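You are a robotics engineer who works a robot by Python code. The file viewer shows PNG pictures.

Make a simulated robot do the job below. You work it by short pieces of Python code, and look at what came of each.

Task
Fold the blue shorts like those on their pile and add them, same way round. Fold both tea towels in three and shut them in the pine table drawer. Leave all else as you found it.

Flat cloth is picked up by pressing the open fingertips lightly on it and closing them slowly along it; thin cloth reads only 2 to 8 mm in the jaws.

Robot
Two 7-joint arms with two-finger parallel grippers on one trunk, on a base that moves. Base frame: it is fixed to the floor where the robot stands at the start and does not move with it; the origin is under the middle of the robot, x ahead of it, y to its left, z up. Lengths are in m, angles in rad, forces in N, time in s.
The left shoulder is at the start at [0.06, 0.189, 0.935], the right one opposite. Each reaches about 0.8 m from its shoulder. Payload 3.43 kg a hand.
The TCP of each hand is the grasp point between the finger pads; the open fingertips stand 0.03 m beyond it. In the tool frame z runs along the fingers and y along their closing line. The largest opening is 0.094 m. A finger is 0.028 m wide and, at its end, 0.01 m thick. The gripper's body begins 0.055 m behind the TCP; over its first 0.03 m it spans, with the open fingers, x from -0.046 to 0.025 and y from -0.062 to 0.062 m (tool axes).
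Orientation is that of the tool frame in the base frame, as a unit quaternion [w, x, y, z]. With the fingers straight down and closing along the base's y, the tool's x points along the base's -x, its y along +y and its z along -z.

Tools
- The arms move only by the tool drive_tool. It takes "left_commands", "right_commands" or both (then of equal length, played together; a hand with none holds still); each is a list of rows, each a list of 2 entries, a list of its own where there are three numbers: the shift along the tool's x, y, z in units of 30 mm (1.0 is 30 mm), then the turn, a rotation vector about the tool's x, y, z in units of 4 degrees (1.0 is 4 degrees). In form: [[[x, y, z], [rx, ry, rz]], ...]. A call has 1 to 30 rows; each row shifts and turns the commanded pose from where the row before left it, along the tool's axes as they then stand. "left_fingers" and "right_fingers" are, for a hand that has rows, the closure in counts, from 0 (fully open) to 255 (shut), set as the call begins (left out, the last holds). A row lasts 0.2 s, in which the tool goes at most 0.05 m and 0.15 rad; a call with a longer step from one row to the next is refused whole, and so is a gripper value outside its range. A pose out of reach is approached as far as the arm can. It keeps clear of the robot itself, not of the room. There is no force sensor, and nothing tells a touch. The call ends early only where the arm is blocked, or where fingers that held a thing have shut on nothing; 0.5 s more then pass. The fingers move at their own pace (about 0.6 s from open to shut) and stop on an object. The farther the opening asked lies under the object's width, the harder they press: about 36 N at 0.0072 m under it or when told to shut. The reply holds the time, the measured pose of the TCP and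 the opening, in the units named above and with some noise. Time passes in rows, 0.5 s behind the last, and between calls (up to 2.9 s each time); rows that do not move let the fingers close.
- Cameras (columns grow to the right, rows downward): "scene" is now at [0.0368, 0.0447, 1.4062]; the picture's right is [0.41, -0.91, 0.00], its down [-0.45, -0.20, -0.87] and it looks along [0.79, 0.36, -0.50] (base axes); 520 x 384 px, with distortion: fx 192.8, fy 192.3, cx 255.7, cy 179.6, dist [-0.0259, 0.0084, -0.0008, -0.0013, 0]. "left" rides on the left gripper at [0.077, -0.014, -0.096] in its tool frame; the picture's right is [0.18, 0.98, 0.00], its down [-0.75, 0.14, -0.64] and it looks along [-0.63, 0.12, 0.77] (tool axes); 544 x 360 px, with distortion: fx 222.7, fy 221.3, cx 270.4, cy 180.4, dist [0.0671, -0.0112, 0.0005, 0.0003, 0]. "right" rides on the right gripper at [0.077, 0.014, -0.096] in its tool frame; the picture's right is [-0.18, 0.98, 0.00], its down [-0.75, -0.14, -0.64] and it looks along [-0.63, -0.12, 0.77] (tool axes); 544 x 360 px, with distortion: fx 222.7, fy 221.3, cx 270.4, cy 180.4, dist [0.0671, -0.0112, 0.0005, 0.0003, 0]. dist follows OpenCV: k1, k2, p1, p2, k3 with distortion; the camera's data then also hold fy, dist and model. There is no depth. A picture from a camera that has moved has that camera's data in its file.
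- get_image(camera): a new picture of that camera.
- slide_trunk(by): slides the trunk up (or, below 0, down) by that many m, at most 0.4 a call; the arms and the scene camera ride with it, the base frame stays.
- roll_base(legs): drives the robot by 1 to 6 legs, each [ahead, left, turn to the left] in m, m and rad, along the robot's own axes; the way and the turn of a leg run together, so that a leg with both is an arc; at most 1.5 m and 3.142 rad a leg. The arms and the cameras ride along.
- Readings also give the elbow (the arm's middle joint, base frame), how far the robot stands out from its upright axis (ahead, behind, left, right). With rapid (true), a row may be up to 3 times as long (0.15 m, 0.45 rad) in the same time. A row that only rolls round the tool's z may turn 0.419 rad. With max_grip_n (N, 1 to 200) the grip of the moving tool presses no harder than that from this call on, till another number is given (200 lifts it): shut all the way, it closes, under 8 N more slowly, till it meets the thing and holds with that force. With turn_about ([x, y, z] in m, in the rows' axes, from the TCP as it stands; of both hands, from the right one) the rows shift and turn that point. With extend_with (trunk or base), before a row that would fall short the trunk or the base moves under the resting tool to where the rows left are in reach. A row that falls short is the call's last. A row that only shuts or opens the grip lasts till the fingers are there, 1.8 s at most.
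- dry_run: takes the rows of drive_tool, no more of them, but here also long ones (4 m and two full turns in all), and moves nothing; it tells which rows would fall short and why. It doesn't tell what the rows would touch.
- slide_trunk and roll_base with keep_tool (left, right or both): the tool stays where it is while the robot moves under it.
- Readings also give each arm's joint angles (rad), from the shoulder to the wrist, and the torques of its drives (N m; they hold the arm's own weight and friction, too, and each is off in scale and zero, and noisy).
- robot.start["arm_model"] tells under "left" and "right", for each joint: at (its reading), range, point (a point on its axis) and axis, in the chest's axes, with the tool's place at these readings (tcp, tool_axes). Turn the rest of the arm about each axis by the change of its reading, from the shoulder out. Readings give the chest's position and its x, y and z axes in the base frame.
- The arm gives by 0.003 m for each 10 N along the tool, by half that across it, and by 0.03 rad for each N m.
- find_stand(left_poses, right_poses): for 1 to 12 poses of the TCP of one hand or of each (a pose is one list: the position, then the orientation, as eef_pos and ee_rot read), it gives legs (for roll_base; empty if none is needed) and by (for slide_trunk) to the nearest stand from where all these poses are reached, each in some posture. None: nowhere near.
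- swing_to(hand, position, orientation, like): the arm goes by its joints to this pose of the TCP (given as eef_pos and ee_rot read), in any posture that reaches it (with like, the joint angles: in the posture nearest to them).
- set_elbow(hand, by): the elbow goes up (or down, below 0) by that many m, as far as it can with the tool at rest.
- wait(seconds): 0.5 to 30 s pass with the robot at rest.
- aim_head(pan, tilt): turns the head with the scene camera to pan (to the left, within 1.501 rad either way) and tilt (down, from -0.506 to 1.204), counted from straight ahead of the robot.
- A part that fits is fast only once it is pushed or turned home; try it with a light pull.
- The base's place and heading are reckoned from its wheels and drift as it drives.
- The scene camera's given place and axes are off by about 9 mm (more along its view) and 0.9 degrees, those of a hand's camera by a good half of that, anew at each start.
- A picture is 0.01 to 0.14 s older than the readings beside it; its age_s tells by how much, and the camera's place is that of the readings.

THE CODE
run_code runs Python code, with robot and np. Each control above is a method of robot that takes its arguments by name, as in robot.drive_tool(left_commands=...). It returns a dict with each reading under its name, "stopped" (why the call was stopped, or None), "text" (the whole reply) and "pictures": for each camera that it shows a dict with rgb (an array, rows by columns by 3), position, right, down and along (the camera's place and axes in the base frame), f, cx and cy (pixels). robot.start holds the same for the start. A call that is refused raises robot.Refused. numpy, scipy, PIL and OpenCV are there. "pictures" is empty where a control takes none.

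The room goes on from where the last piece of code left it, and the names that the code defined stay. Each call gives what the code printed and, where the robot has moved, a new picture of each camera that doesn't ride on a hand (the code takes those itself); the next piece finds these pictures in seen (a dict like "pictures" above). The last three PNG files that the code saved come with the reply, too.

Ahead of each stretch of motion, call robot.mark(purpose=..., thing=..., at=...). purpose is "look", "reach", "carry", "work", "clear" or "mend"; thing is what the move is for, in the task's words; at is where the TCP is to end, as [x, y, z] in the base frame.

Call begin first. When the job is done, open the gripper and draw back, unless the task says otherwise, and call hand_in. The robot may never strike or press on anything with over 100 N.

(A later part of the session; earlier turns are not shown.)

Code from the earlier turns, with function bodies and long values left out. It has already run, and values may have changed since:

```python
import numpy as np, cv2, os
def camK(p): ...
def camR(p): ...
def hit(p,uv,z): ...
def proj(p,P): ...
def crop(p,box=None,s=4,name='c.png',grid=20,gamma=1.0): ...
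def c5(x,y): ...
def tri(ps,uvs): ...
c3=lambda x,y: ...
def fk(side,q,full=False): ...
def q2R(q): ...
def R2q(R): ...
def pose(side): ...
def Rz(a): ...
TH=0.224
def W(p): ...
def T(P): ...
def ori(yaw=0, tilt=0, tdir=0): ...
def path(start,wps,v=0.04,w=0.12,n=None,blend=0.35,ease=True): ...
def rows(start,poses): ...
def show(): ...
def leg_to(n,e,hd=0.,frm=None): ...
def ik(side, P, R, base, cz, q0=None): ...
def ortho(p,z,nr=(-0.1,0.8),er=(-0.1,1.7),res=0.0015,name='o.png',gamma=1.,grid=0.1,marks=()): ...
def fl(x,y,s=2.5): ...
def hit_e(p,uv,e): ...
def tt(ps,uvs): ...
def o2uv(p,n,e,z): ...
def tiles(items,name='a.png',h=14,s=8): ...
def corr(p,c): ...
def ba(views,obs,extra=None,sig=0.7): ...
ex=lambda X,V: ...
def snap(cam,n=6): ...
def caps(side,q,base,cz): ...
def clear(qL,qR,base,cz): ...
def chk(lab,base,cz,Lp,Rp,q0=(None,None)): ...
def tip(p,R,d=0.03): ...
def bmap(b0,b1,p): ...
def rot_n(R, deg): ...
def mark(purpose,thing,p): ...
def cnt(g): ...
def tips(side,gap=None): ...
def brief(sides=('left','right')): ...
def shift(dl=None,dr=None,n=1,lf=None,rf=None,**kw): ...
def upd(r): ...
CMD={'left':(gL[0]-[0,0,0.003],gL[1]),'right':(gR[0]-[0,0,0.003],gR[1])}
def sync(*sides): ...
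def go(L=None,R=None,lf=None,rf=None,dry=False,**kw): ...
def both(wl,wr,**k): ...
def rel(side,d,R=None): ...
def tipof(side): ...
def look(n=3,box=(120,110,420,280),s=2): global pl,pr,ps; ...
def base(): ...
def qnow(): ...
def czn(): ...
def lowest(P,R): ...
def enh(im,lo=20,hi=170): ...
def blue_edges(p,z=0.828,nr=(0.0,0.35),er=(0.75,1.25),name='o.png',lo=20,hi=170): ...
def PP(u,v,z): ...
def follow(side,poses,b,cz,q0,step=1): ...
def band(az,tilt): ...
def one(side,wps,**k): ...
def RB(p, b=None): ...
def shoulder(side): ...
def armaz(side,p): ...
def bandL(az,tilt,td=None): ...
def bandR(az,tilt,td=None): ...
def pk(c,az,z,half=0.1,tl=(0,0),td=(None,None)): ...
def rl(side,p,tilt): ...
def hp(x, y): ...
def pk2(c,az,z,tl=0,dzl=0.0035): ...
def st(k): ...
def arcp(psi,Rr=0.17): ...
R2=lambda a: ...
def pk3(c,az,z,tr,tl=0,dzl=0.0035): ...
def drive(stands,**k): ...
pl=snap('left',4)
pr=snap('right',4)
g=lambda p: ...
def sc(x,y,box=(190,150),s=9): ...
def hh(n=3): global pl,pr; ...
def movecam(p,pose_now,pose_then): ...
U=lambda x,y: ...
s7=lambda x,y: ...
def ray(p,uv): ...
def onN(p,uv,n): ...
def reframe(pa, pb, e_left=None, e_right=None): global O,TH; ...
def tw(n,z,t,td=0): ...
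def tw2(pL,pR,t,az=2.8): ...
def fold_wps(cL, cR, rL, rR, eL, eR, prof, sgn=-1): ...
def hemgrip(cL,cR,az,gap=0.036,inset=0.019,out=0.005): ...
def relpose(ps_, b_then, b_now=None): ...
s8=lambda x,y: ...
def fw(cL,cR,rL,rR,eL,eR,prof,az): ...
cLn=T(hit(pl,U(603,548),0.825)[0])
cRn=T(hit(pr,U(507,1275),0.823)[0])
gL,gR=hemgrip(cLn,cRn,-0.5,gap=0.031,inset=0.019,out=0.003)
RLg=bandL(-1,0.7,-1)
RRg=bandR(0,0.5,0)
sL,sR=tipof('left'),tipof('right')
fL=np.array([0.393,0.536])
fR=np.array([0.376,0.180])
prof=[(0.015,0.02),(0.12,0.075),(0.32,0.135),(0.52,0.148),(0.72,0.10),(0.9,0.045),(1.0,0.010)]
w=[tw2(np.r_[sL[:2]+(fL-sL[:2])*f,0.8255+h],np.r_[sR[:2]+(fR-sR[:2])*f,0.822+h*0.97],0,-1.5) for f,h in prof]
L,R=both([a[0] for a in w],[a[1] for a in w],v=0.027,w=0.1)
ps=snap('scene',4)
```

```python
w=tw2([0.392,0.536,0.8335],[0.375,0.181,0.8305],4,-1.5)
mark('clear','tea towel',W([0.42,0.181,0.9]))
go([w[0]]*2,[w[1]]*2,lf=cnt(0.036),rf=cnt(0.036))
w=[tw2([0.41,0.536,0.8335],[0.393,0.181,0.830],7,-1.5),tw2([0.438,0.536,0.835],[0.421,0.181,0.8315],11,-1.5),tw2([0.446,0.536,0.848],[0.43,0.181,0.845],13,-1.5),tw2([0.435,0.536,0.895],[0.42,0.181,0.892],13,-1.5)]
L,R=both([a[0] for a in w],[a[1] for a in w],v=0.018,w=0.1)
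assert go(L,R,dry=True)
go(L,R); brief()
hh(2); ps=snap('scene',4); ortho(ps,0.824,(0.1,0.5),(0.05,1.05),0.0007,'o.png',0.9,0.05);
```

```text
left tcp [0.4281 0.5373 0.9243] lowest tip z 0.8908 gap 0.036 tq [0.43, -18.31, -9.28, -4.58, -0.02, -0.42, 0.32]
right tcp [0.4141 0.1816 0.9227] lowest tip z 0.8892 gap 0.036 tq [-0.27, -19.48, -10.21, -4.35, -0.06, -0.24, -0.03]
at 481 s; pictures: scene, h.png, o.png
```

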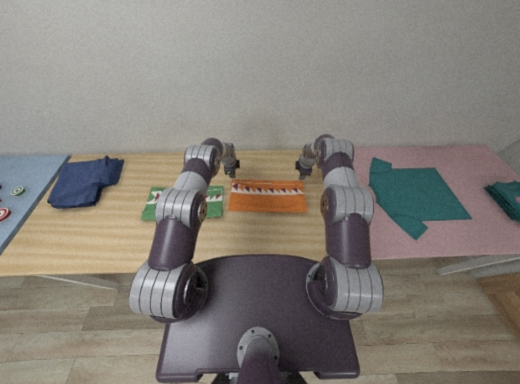

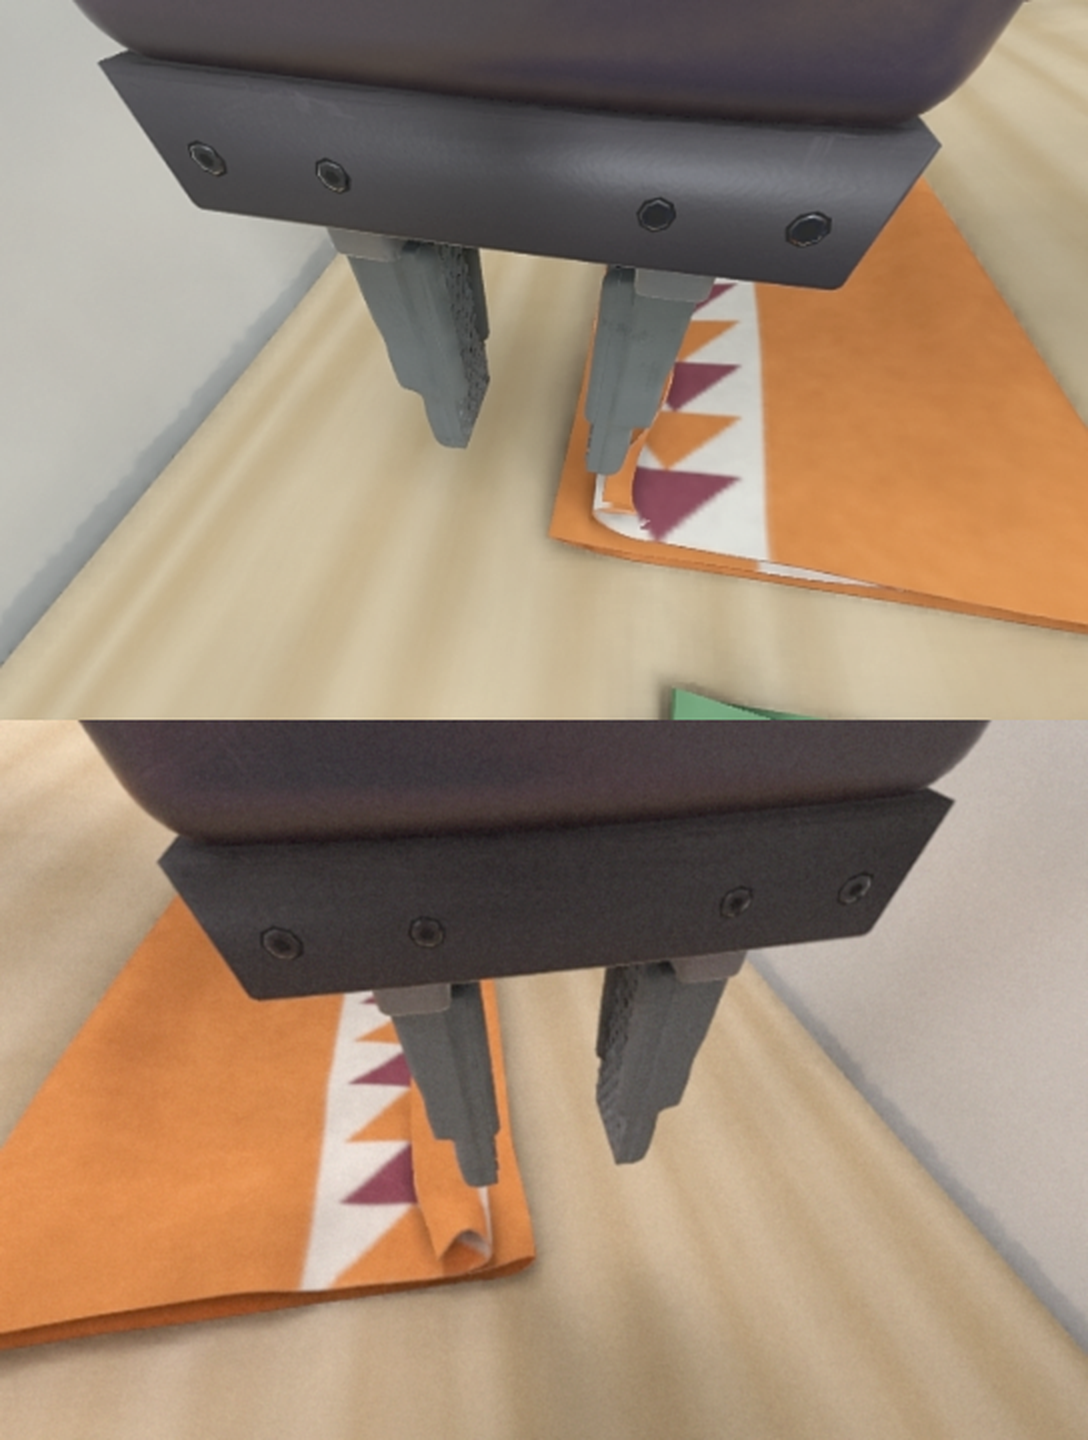

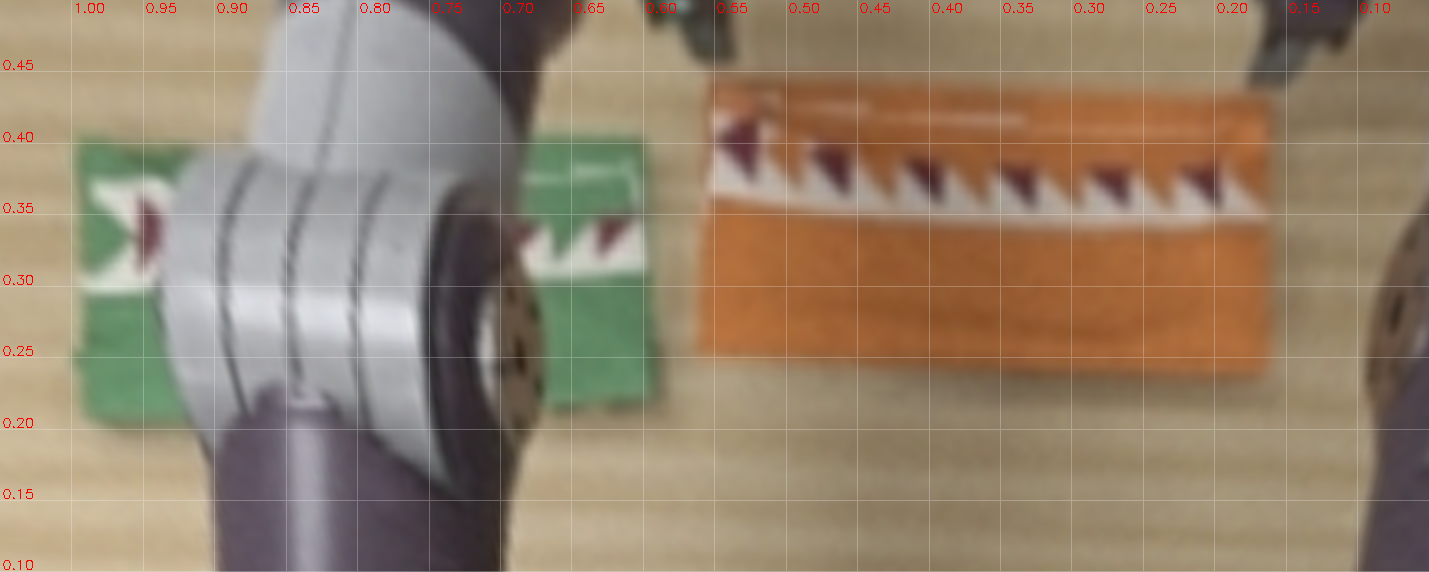

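```python
q=qnow()
def hpose(n,t=62,e=0.322,z=0.761,d=0.014):
    R_=bandR(0,t,0); return tip(np.array([n,e,z])+(R_[:,2]@Rz(TH))*d,R_)
for cz in (1.25,1.17):
  for bs in ((-0.76,0.42,0),(-0.74,0.47,0)):
    print(cz,bs); park=tip(RB([0.42,0.24,0.98],bs),bandL(0,0))
    q1=chk(' grasp',bs,cz,park,hpose(-0.056),q)
    q1=chk(' pulled',bs,cz,park,hpose(-0.35),q1)
  bs=(-0.74,0.33,0)
  pr_=lambda n,z,t=0:(tip([n,0.50,z],bandL(0,t,0)),tip([n,0.146,z],bandR(0,t,0)))
  q1=chk(' hang',bs,cz,*pr_(-0.10,0.93,15),q)
  q1=chk(' laid',bs,cz,*pr_(-0.28,0.735,10),q1)
  bs=(-0.31,0.36,0)
  q1=chk(' pick',bs,cz,*pr_(0.27,0.822,3),q)
  q1=chk(' lift',bs,cz,*pr_(0.30,1.04,20),q1)
```

```text
1.25 (-0.76, 0.42, 0)
 grasp L err 0.000 0.00 [ 0.14  0.54  0.4   1.81  0.    0.39 -1.72] R err 0.005 0.00 [-0.2   2.27 -0.21  0.34  0.5  -0.37 -1.95] clear (0.245, 0.201)
 pulled L err 0.000 0.00 [ 0.14  0.54  0.4   1.81  0.    0.39 -1.72] R err 0.000 0.00 [-0.53  1.63  0.55  1.42  0.47 -1.49 -1.34] clear (0.2, 0.089)
1.25 (-0.74, 0.47, 0)
 grasp L err 0.000 0.00 [ 0.14  0.54  0.4   1.81  0.    0.39 -1.72] R err 0.000 0.00 [-0.1   1.95  0.15  0.53  0.16 -0.57 -1.66] clear (0.248, 0.219)
 pulled L err 0.000 0.00 [ 0.14  0.54  0.4   1.81  0.    0.39 -1.72] R err 0.000 0.00 [-0.3   1.52  0.86  1.26  0.26 -1.57 -1.43] clear (0.236, 0.094)
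 hang L err 0.000 0.00 [-0.03  1.12  0.21  1.03 -0.02  0.52 -1.52] R err 0.000 0.00 [-0.01  1.13  0.17  1.06 -0.01  0.51 -1.55] clear (0.244, 0.3)
 laid L err 0.000 0.00 [-0.05  1.26  0.52  1.26  0.1  -0.07 -1.62] R err 0.000 0.00 [-0.02  1.27  0.5   1.28  0.05 -0.08 -1.6 ] clear (0.238, 0.222)
 pick L err 0.000 0.00 [-0.09  1.38  0.2   0.89 -0.01  0.63 -1.47] R err 0.000 0.00 [ 0.05  1.39  0.16  0.93  0.    0.61 -1.62] clear (0.243, 0.272)
 lift L err 0.000 0.00 [-0.1   0.73  0.25  1.38 -0.08  0.44 -1.4 ] R err 0.000 0.00 [ 0.05  0.75  0.2   1.42  0.04  0.42 -1.66] clear (0.244, 0.311)
1.17 (-0.76, 0.42, 0)
 grasp L err 0.000 0.00 [ 0.14  0.38  0.3   1.87  0.    0.59 -1.72] R err 0.000 0.00 [-0.2   1.6   0.28  0.77  0.32 -0.6  -1.74] clear (0.245, 0.23)
 pulled L err 0.000 0.00 [ 0.14  0.38  0.3   1.87  0.    0.59 -1.72] R err 0.000 0.00 [-0.53  1.18  0.91  1.51  0.47 -1.48 -1.35] clear (0.2, 0.059)
1.17 (-0.74, 0.47, 0)
 grasp L err 0.000 0.00 [ 0.14  0.38  0.3   1.87  0.    0.59 -1.72] R err 0.000 0.00 [-0.1   1.48  0.41  0.87  0.13 -0.7  -1.63] clear (0.248, 0.233)
 pulled L err 0.000 0.00 [ 0.14  0.38  0.3   1.87  0.    0.59 -1.72] R err 0.000 0.00 [-0.3   1.16  1.04  1.5   0.26 -1.61 -1.42] clear (0.237, 0.063)
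 hang L err 0.000 0.00 [-0.03  0.95  0.18  1.12 -0.01  0.63 -1.53] R err 0.000 0.00 [-0.01  0.97  0.14  1.14 -0.01  0.63 -1.55] clear (0.245, 0.319)
 laid L err 0.000 0.00 [-0.05  1.01  0.5   1.51  0.13 -0.06 -1.65] R err 0.000 0.00 [-0.02  1.    0.52  1.51  0.07 -0.06 -1.62] clear (0.238, 0.227)
 pick L err 0.000 0.00 [-0.09  1.14  0.22  1.06 -0.01  0.67 -1.47] R err 0.000 0.00 [ 0.05  1.15  0.18  1.1   0.    0.66 -1.62] clear (0.243, 0.287)
 lift L err 0.000 0.00 [-0.1   0.62  0.19  1.37 -0.06  0.62 -1.43] R err 0.000 0.00 [ 0.05  0.64  0.14  1.41  0.03  0.61 -1.64] clear (0.246, 0.335)
at 481 s; pictures: none, as the robot has not moved
```

```python
import inspect
brief()
```

```text
left tcp [0.4281 0.5373 0.9243] lowest tip z 0.8908 gap 0.036 tq [0.43, -18.31, -9.28, -4.58, -0.02, -0.42, 0.32]
right tcp [0.4141 0.1816 0.9227] lowest tip z 0.8892 gap 0.036 tq [-0.27, -19.48, -10.21, -4.35, -0.06, -0.24, -0.03]
at 481 s; pictures: none, as the robot has not moved
```

```python
look(box=(60,60,460,300))
print(base(),czn())
```

```text
(np.float64(-0.20454793646497108), np.float64(0.4181718309908656), np.float64(0.12543986324769588)) 1.2579
at 481 s; pictures: h.png, a.png
```

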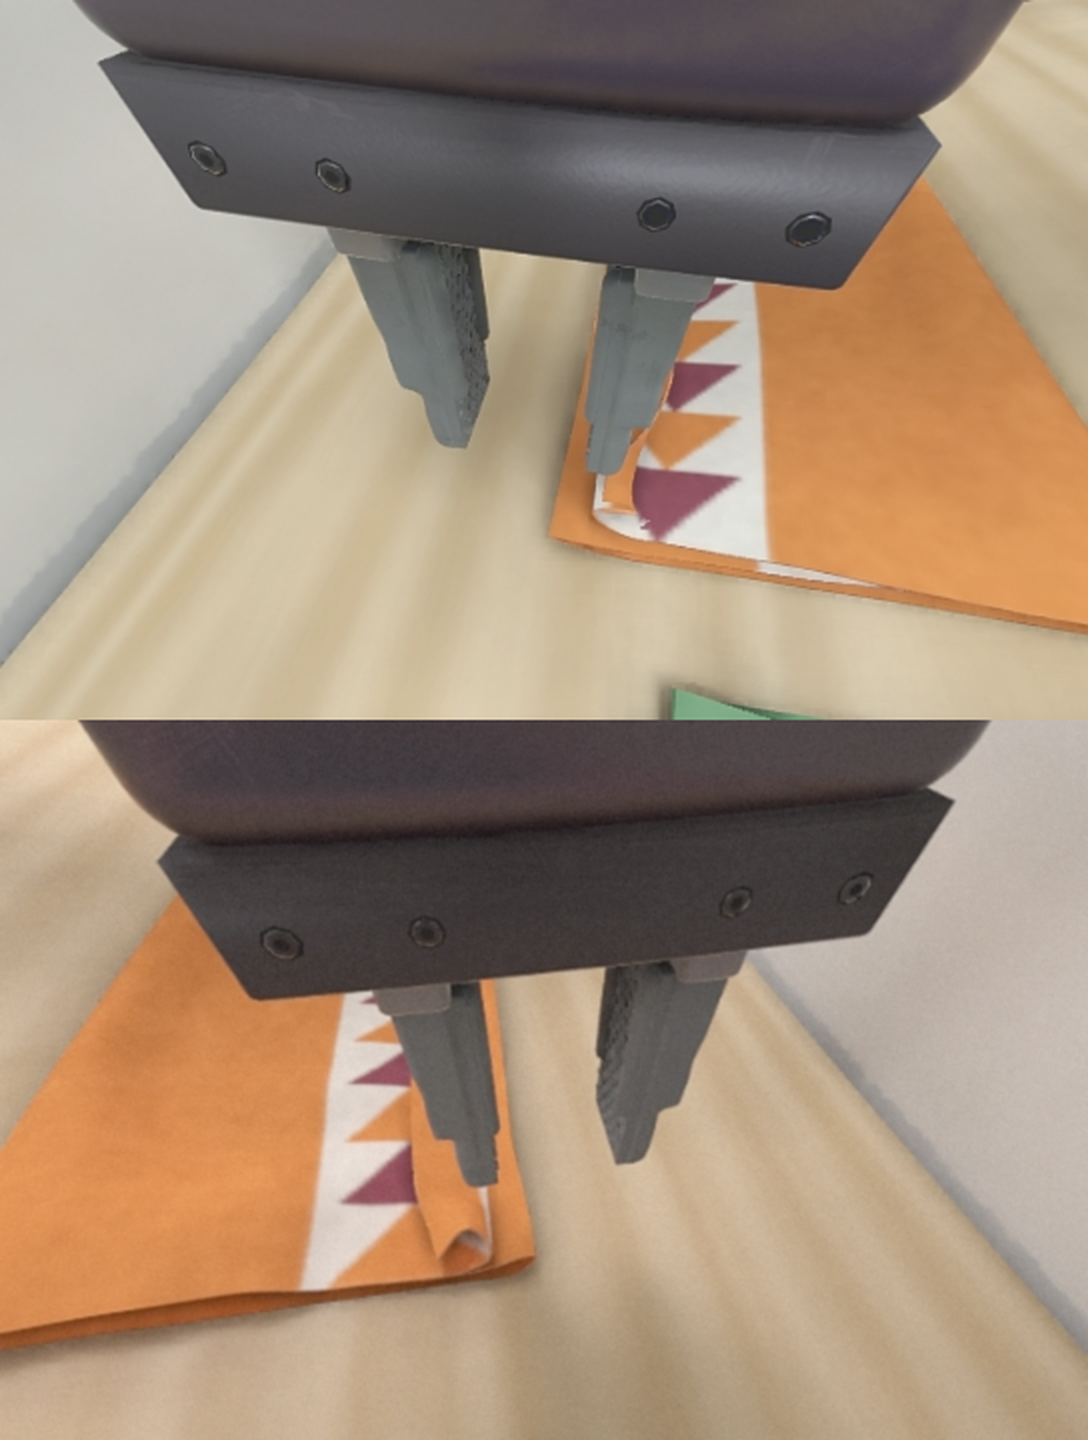

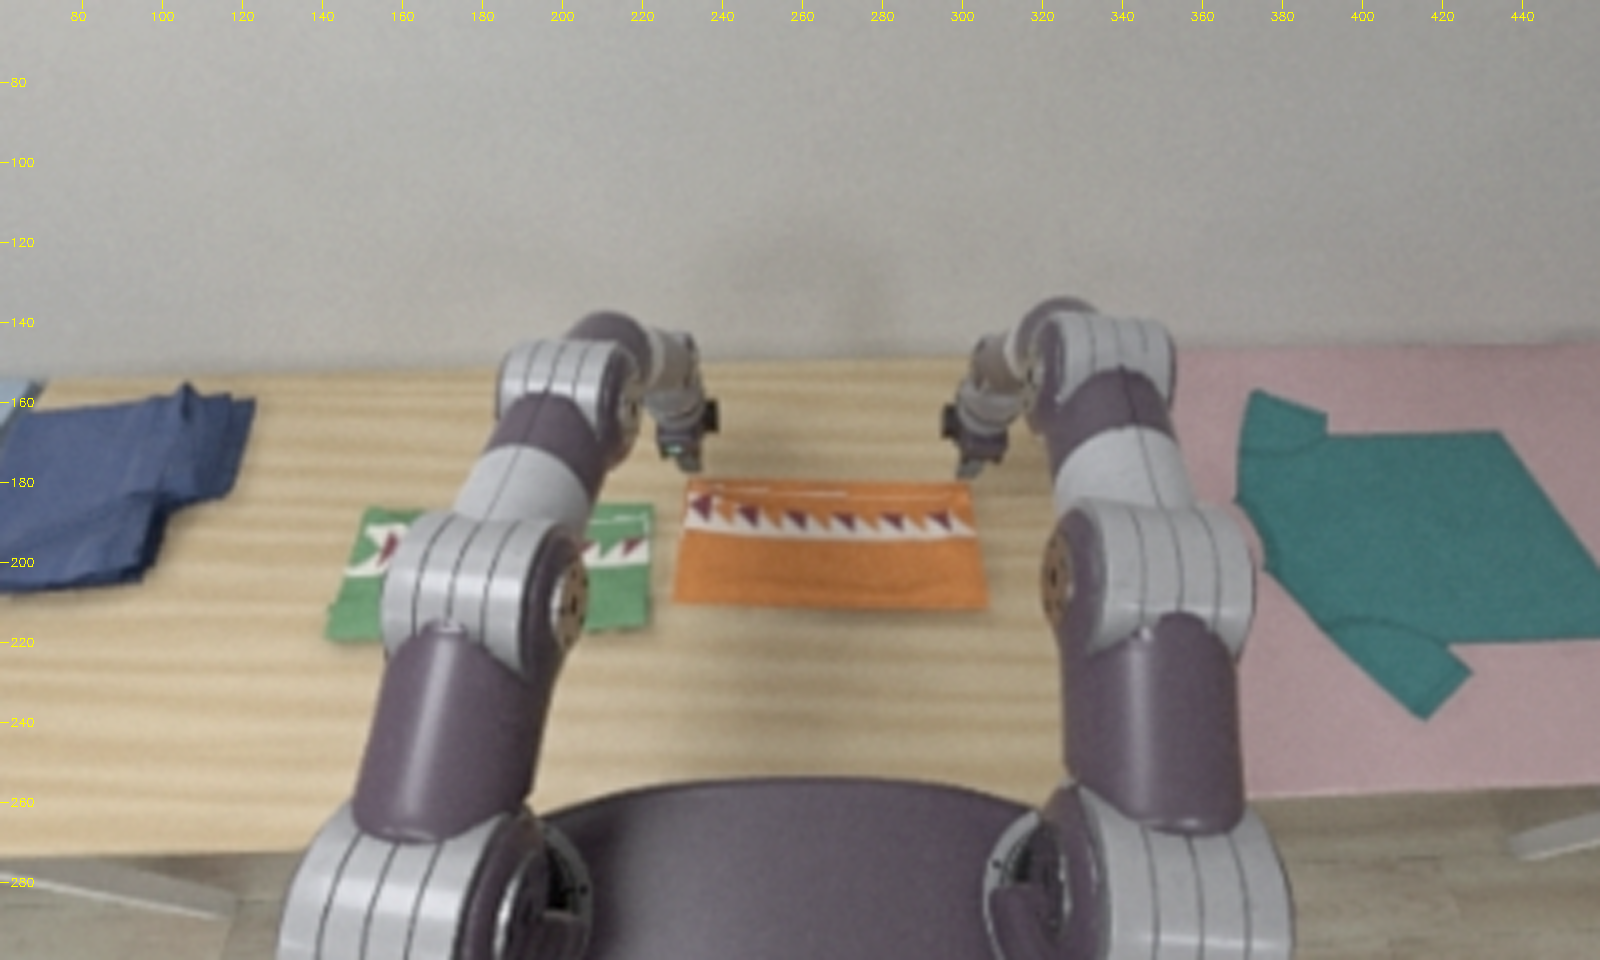

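```python
mark('reach','pine table drawer',hpose(-0.056)[0])
drive([(-0.74,0.47,0)])
look(box=(100,100,420,300))
brief()
```

```text
[[-0.54, 0.05, -0.0]] [-0.742  0.47   0.985]
left tcp [-0.1123  0.5954  0.9248] lowest tip z 0.8913 gap 0.036 tq [1.21, -18.01, -9.37, -4.44, 0.09, -0.44, 0.24]
right tcp [-0.1237  0.2398  0.9232] lowest tip z 0.8897 gap 0.036 tq [-0.12, -19.06, -10.73, -4.72, 0.0, -0.29, -0.06]
at 485 s; pictures: scene, h.png, a.png
```

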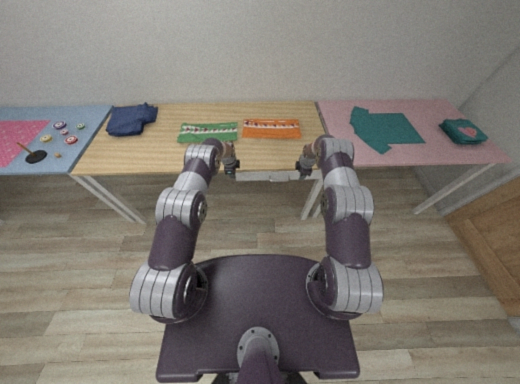

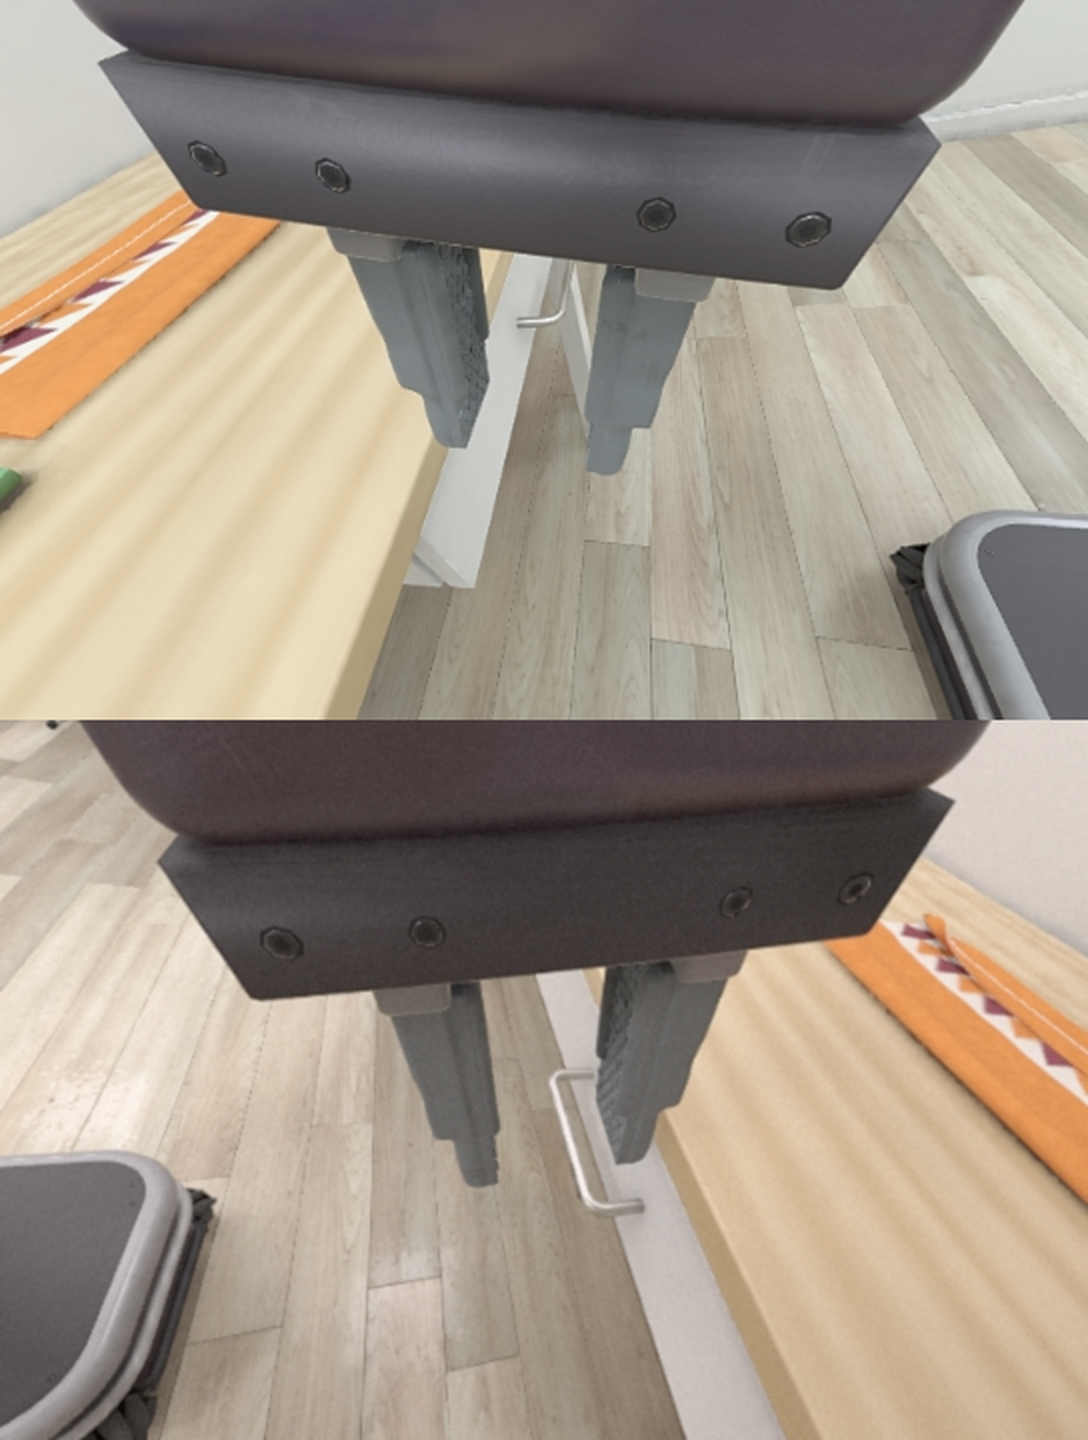

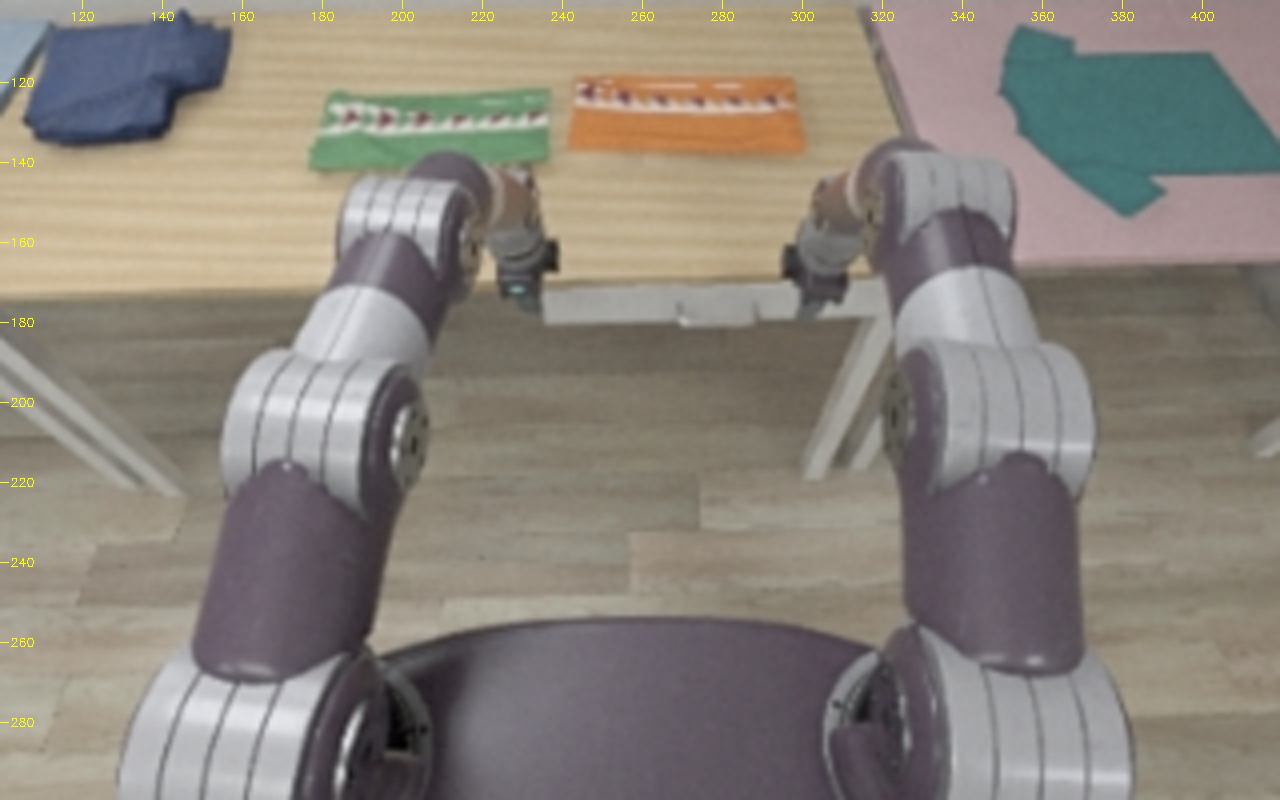

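```python
print(U(558,317),U(556,1078),U(594,1205))
crop(pl,(240,180,310,240),12,'a.png',grid=10)
crop(pr,(200,95,290,200),10,'b.png',grid=10)
crop(ps,(225,160,335,195),12,'c.png',grid=10)
print(tt([pl,pr],[U(557,317),U(556,1078)]))
for z in (0.755,0.761,0.767):
    print(z,[T(hit(p,uv,z)[0]).round(3) for p,uv in ((pl,U(557,317)),(pl,U(519,322)),(pr,U(556,1078)),(pr,U(594,1205)),(pr,U(640,1207)))])
print('edge',[T(hit(p,uv,0.821)[0]).round(3) for p,uv in ((pl,U(335,700)),(pl,U(425,470)),(pr,U(668,1150)),(pr,U(812,1420)))])
```

```text
[264.5, 201.0] [265.5, 180.5] [246.5, 117.0]
(array([-0.0504,  0.381 ,  0.7596]), array([1.22, 1.37]))
0.755 [array([-0.051,  0.377,  0.755]), array([-0.016,  0.381,  0.755]), array([-0.046,  0.385,  0.755]), array([-0.043,  0.276,  0.755]), array([-0.011,  0.272,  0.755])]
0.761 [array([-0.053,  0.384,  0.761]), array([-0.019,  0.388,  0.761]), array([-0.049,  0.38 ,  0.761]), array([-0.046,  0.274,  0.761]), array([-0.014,  0.27 ,  0.761])]
0.767 [array([-0.056,  0.391,  0.767]), array([-0.022,  0.395,  0.767]), array([-0.051,  0.375,  0.767]), array([-0.048,  0.271,  0.767]), array([-0.018,  0.267,  0.767])]
edge [array([-0.026,  0.664,  0.821]), array([-0.024,  0.57 ,  0.821]), array([-0.02 ,  0.277,  0.821]), array([-0.007,  0.156,  0.821])]
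at 485 s; pictures: a.png, b.png, c.png
```

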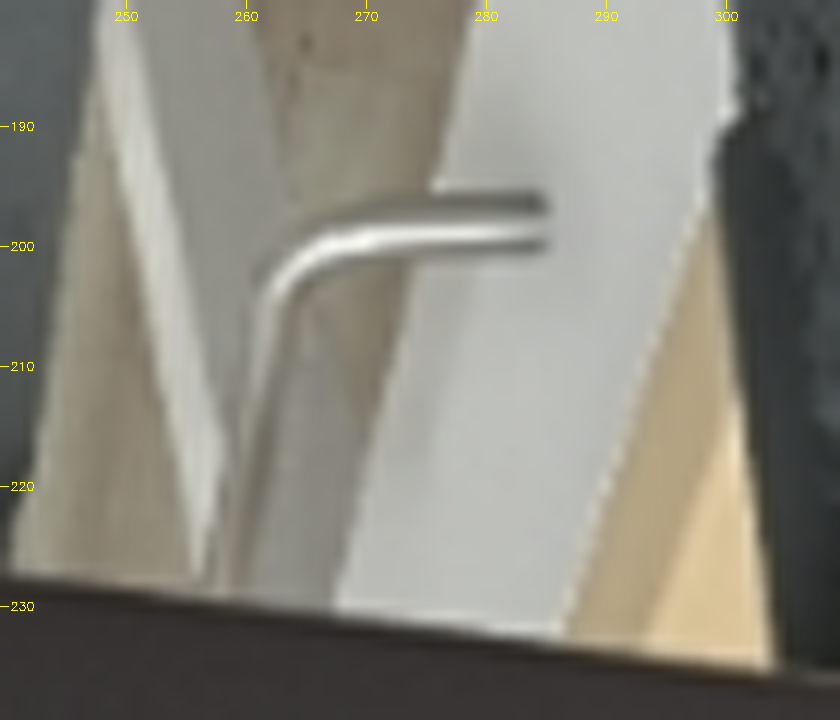

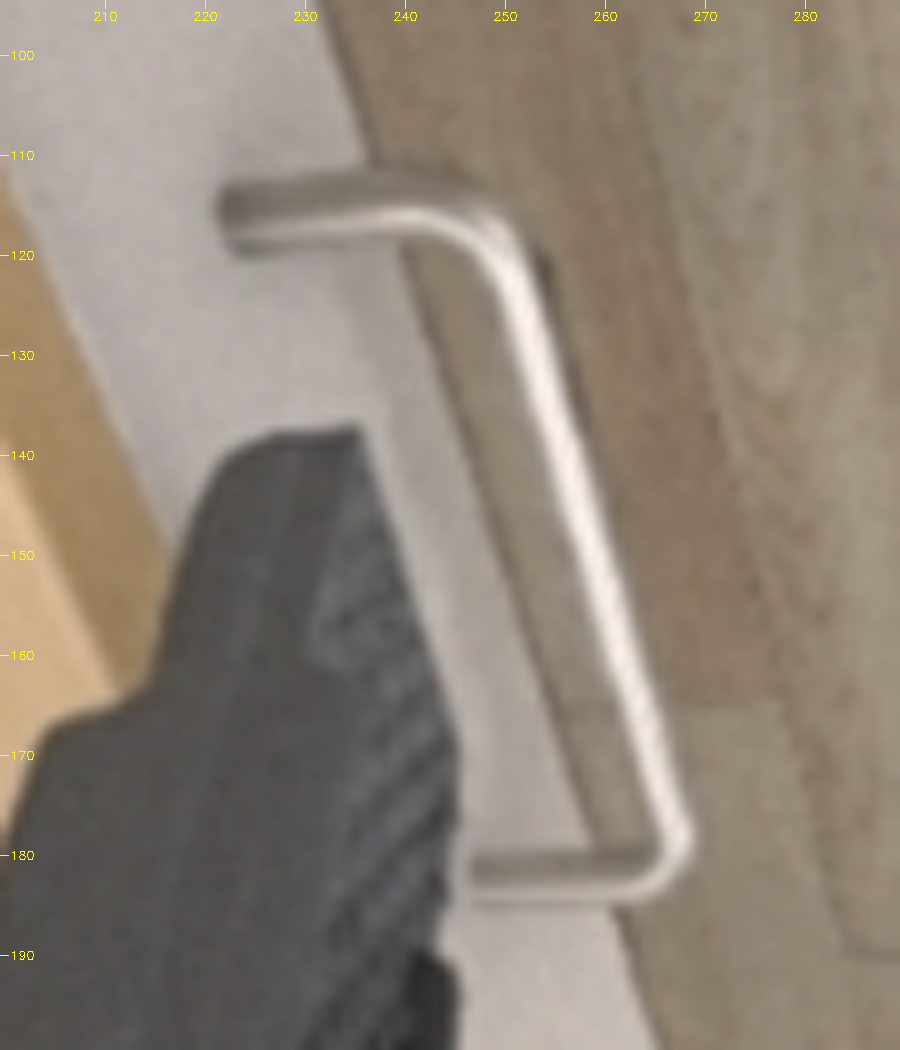

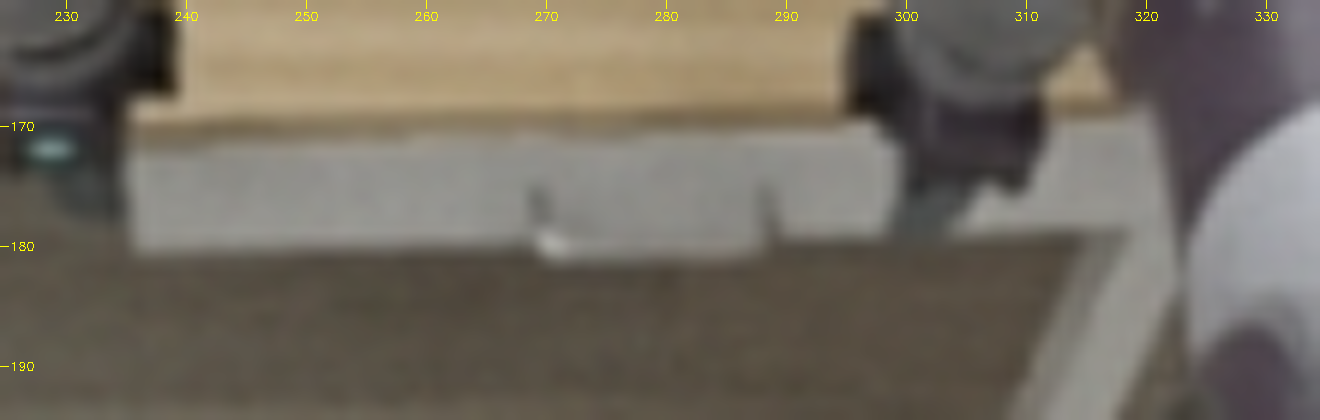

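```python
for uv in ((252,123),(259.5,150),(266.5,175)): print('barR',T(hit(pr,uv,0.760)[0]).round(4))
for uv in ((262.5,207),(259,227)): print('barL',T(hit(pl,uv,0.760)[0]).round(4))
for uv in ((222.5,116.3),(247,182.3)): print('postR',T(hit(pr,uv,0.760)[0]).round(4))
print('postL',T(hit(pl,(284.5,197.7),0.760)[0]).round(4))
# drawer front's lower edge
for p,uv in ((pr,U(537,978)),(pr,U(612,1215)),(pr,U(688,1435)),(pl,U(474,587)),(pl,U(549,268))):
    print('low',[T(hit(p,uv,z)[0]).round(3) for z in (0.715,0.725)])
ortho(ps,0.821,nr=(-0.2,0.75),er=(-0.3,1.7),res=0.0015,name='o.png')
```

```text
barR [-0.0505  0.2829  0.76  ]
barR [-0.0513  0.3243  0.76  ]
barR [-0.0522  0.37    0.76  ]
barL [-0.0549  0.3662  0.76  ]
barL [-0.0525  0.3043  0.76  ]
postR [-0.0122  0.2706  0.76  ]
postR [-0.0155  0.3853  0.76  ]
postL [-0.018   0.3891  0.76  ]
low [array([-0.02 ,  0.569,  0.715]), array([-0.024,  0.556,  0.725])]
low [array([-0.013,  0.284,  0.715]), array([-0.018,  0.281,  0.725])]
low [array([-0.006,  0.157,  0.715]), array([-0.012,  0.157,  0.725])]
low [array([-0.023,  0.594,  0.715]), array([-0.027,  0.596,  0.725])]
low [array([-0.011,  0.241,  0.715]), array([-0.016,  0.256,  0.725])]
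at 485 s; pictures: o.png
```

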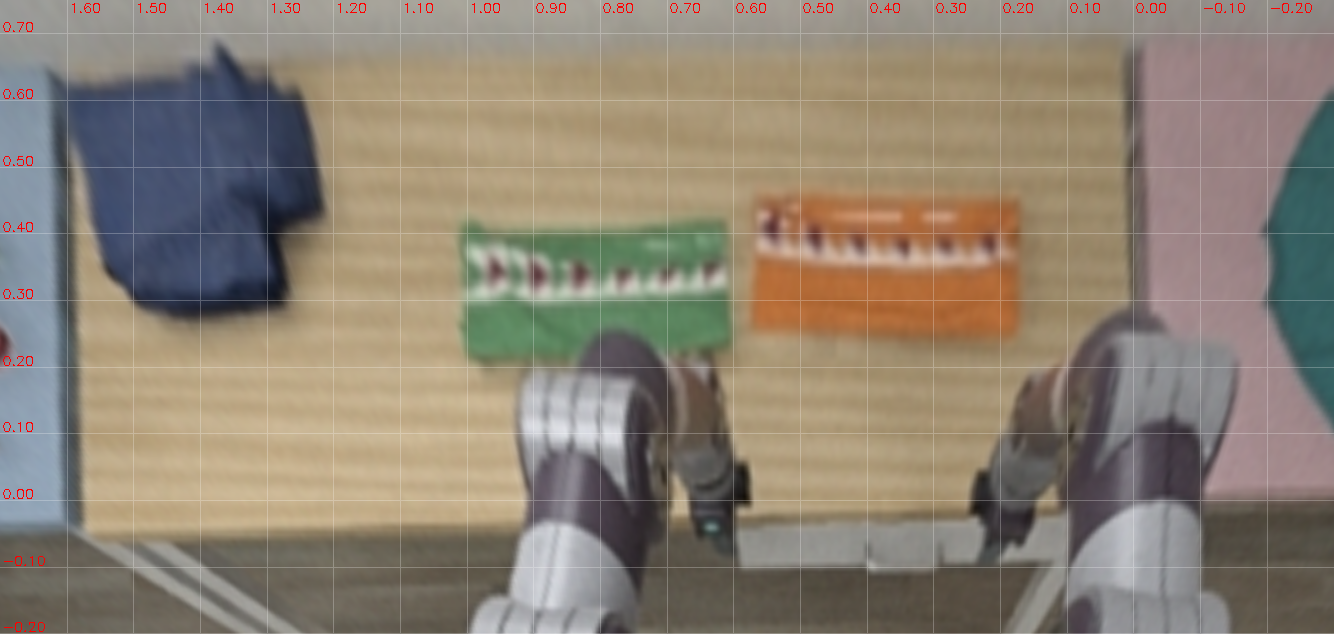

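```python
Hc=W([-0.0515,0.3285,0]); TH=TH+np.radians(1.6); O=Hc-Rz(TH)@np.array([-0.058,0.322,0]); print(TH,O,base())
for uv in ((252,123),(266.5,175)): print('barR',T(hit(pr,uv,0.760)[0]).round(4))
for p,uv in ((pr,U(537,978)),(pr,U(612,1215)),(pr,U(688,1435)),(pl,U(474,587)),(pl,U(549,268))):
    print('low',[T(hit(p,uv,z)[0]).round(3) for z in (0.72,)])
b=base(); q0=qnow()
Lpark=tip(RB([0.46,0.22,0.96]),bandL(0,10,0))
for cz in (1.257,1.21,1.17):
    print(cz)
    qq=chk('pre',b,cz,Lpark,hpose(-0.11,z=0.79),q0)
    qq=chk('grasp',b,cz,Lpark,hpose(-0.058,z=0.76),qq)
    qq=chk('mid',b,cz,Lpark,hpose(-0.2,z=0.76),qq)
    qq=chk('end',b,cz,Lpark,hpose(-0.36,z=0.76),qq)
```

```text
0.29273592940498555 [0.8875 0.4122 0.    ] (np.float64(-0.7440636953982084), np.float64(0.482809882202178), np.float64(-0.6151234440560708))
barR [-0.0583  0.2764  0.76  ]
barR [-0.0576  0.3635  0.76  ]
low [array([-0.022,  0.555,  0.72 ])]
low [array([-0.023,  0.275,  0.72 ])]
low [array([-0.02 ,  0.149,  0.72 ])]
low [array([-0.024,  0.588,  0.72 ])]
low [array([-0.022,  0.241,  0.72 ])]
1.257
pre L err 0.000 0.00 [ 0.09  0.57  0.5   1.74  0.09  0.15 -1.74] R err 0.000 0.00 [-0.09  1.6   0.47  0.82  0.09 -0.83 -1.6 ] clear (0.248, 0.213)
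grasp L err 0.000 0.00 [ 0.09  0.57  0.5   1.74  0.09  0.15 -1.74] R err 0.000 0.00 [-0.08  2.06  0.06  0.45  0.12 -0.51 -1.65] clear (0.248, 0.218)
mid L err 0.000 0.00 [ 0.09  0.57  0.5   1.74  0.09  0.15 -1.74] R err 0.000 0.00 [-0.11  1.61  0.54  1.05  0.1  -1.13 -1.57] clear (0.248, 0.179)
end L err 0.000 0.00 [ 0.09  0.57  0.5   1.74  0.09  0.15 -1.74] R err 0.000 0.00 [-0.23  1.58  0.83  1.26  0.19 -1.59 -1.46] clear (0.243, 0.102)
1.21
pre L err 0.000 0.00 [ 0.09  0.48  0.42  1.82  0.06  0.25 -1.7 ] R err 0.000 0.00 [-0.09  1.38  0.55  0.99  0.09 -0.87 -1.59] clear (0.248, 0.22)
grasp L err 0.000 0.00 [ 0.09  0.48  0.42  1.82  0.06  0.25 -1.7 ] R err 0.000 0.00 [-0.08  1.69  0.31  0.69  0.1  -0.64 -1.62] clear (0.248, 0.232)
mid L err 0.000 0.00 [ 0.09  0.48  0.42  1.82  0.06  0.25 -1.7 ] R err 0.000 0.00 [-0.11  1.37  0.7   1.15  0.1  -1.16 -1.56] clear (0.248, 0.179)
end L err 0.000 0.00 [ 0.09  0.48  0.42  1.82  0.06  0.25 -1.7 ] R err 0.000 0.00 [-0.23  1.33  1.    1.35  0.19 -1.61 -1.46] clear (0.243, 0.082)
1.17
pre L err 0.000 0.00 [ 0.09  0.4   0.36  1.86  0.04  0.35 -1.69] R err 0.000 0.00 [-0.09  1.22  0.6   1.12  0.09 -0.88 -1.59] clear (0.248, 0.221)
grasp L err 0.000 0.00 [ 0.09  0.4   0.36  1.86  0.04  0.35 -1.69] R err 0.000 0.00 [-0.08  1.49  0.4   0.85  0.1  -0.68 -1.61] clear (0.248, 0.239)
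mid L err 0.000 0.00 [ 0.09  0.4   0.36  1.86  0.04  0.35 -1.69] R err 0.000 0.00 [-0.11  1.2   0.75  1.27  0.1  -1.17 -1.56] clear (0.248, 0.178)
end L err 0.000 0.00 [ 0.09  0.4   0.36  1.86  0.04  0.35 -1.69] R err 0.000 0.00 [-0.23  1.16  1.06  1.49  0.19 -1.64 -1.45] clear (0.244, 0.065)
at 485 s; pictures: none, as the robot has not moved
```

```python
HP=lambda n,d=0.016,t=62:hpose(n,t=t,z=0.760,d=d)
mark('reach','pine table drawer',HP(-0.058)[0])
upd(robot.slide_trunk(by=float(1.19-czn()))); sync()
pLk=RB([0.52,0.19,0.92]); Lpark=tip(pLk,bandL(0,4,0))
L,R=both([Lpark],[HP(-0.058,d=-0.035)],v=0.035,w=0.12)
print(len(L))
if go(L,R,dry=True): go(L,R,rf=cnt(0.034))
brief(); hh(); print(czn())
```

```text
9
left tcp [-0.2239  0.6682  0.9494] lowest tip z 0.9181 gap 0.036 tq [0.36, -14.52, -8.11, -3.76, -0.07, -0.2, 0.3]
right tcp [-0.1155  0.3224  0.7904] lowest tip z 0.7617 gap 0.033 tq [0.45, -16.13, -7.34, -5.13, -0.06, -1.25, -0.08]
1.1864
at 489 s; pictures: scene, h.png
```

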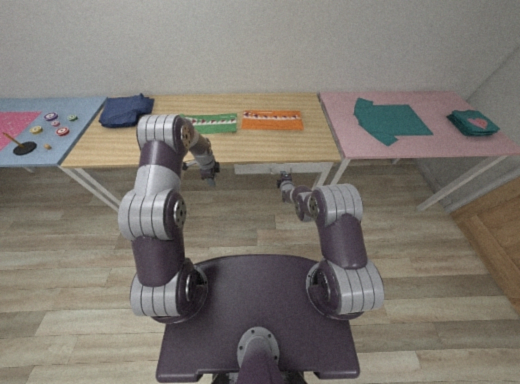

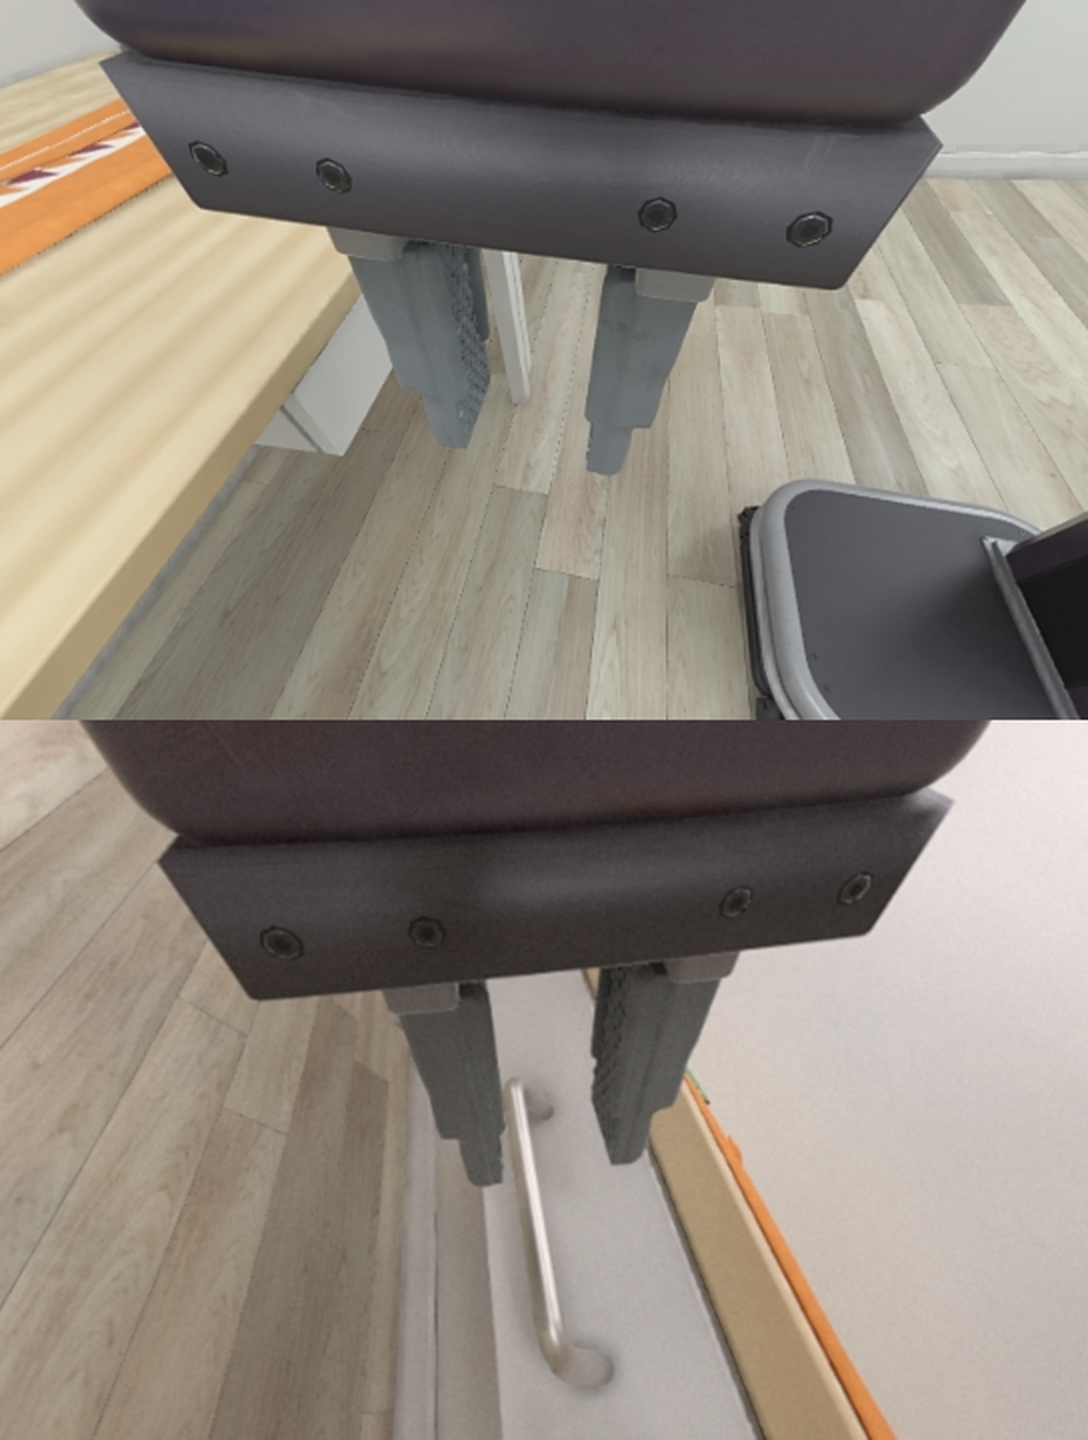

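```python
for xy in ((518,1110),(533,1220),(549,1320)): print(onN(pr,U(*xy),-0.058).round(4))
for xy in ((541,1106),(590,1366)): print('post',onN(pr,U(*xy),-0.022).round(4))
for xy in ((487,1200),(500,1420),(655,1175),(755,1425)): print('front',onN(pr,U(*xy),-0.022).round(4))
```

```text
[-0.058   0.3656  0.7545]
[-0.058   0.3139  0.7531]
[-0.058   0.2799  0.753 ]
post [-0.022   0.3902  0.7519]
post [-0.022   0.2695  0.7495]
front [-0.022   0.3494  0.7121]
front [-0.022   0.2614  0.7092]
front [-0.022   0.3293  0.7972]
front [-0.022   0.2445  0.7984]
at 489 s; pictures: none, as the robot has not moved
```

```python
HP=lambda n,d=0.016,t=62:hpose(n,t=t,z=0.7538,d=d,e=0.324)
R=one('right',[HP(-0.056,d=-0.012),HP(-0.056)],v=0.016)
print(len(R))
go(None,R)
go(None,[R[-1]]*2,rf=255,max_grip_n=40)
brief(('right',)); hh()
```

```text
6
right off aim by [-0.0019  0.0004 -0.0029]
right tcp [-0.0703  0.3244  0.7575] lowest tip z 0.7389 gap 0.0096 tq [0.25, -22.9, -12.77, -8.71, -0.06, -2.52, 0.2]
at 491 s; pictures: scene, h.png
```

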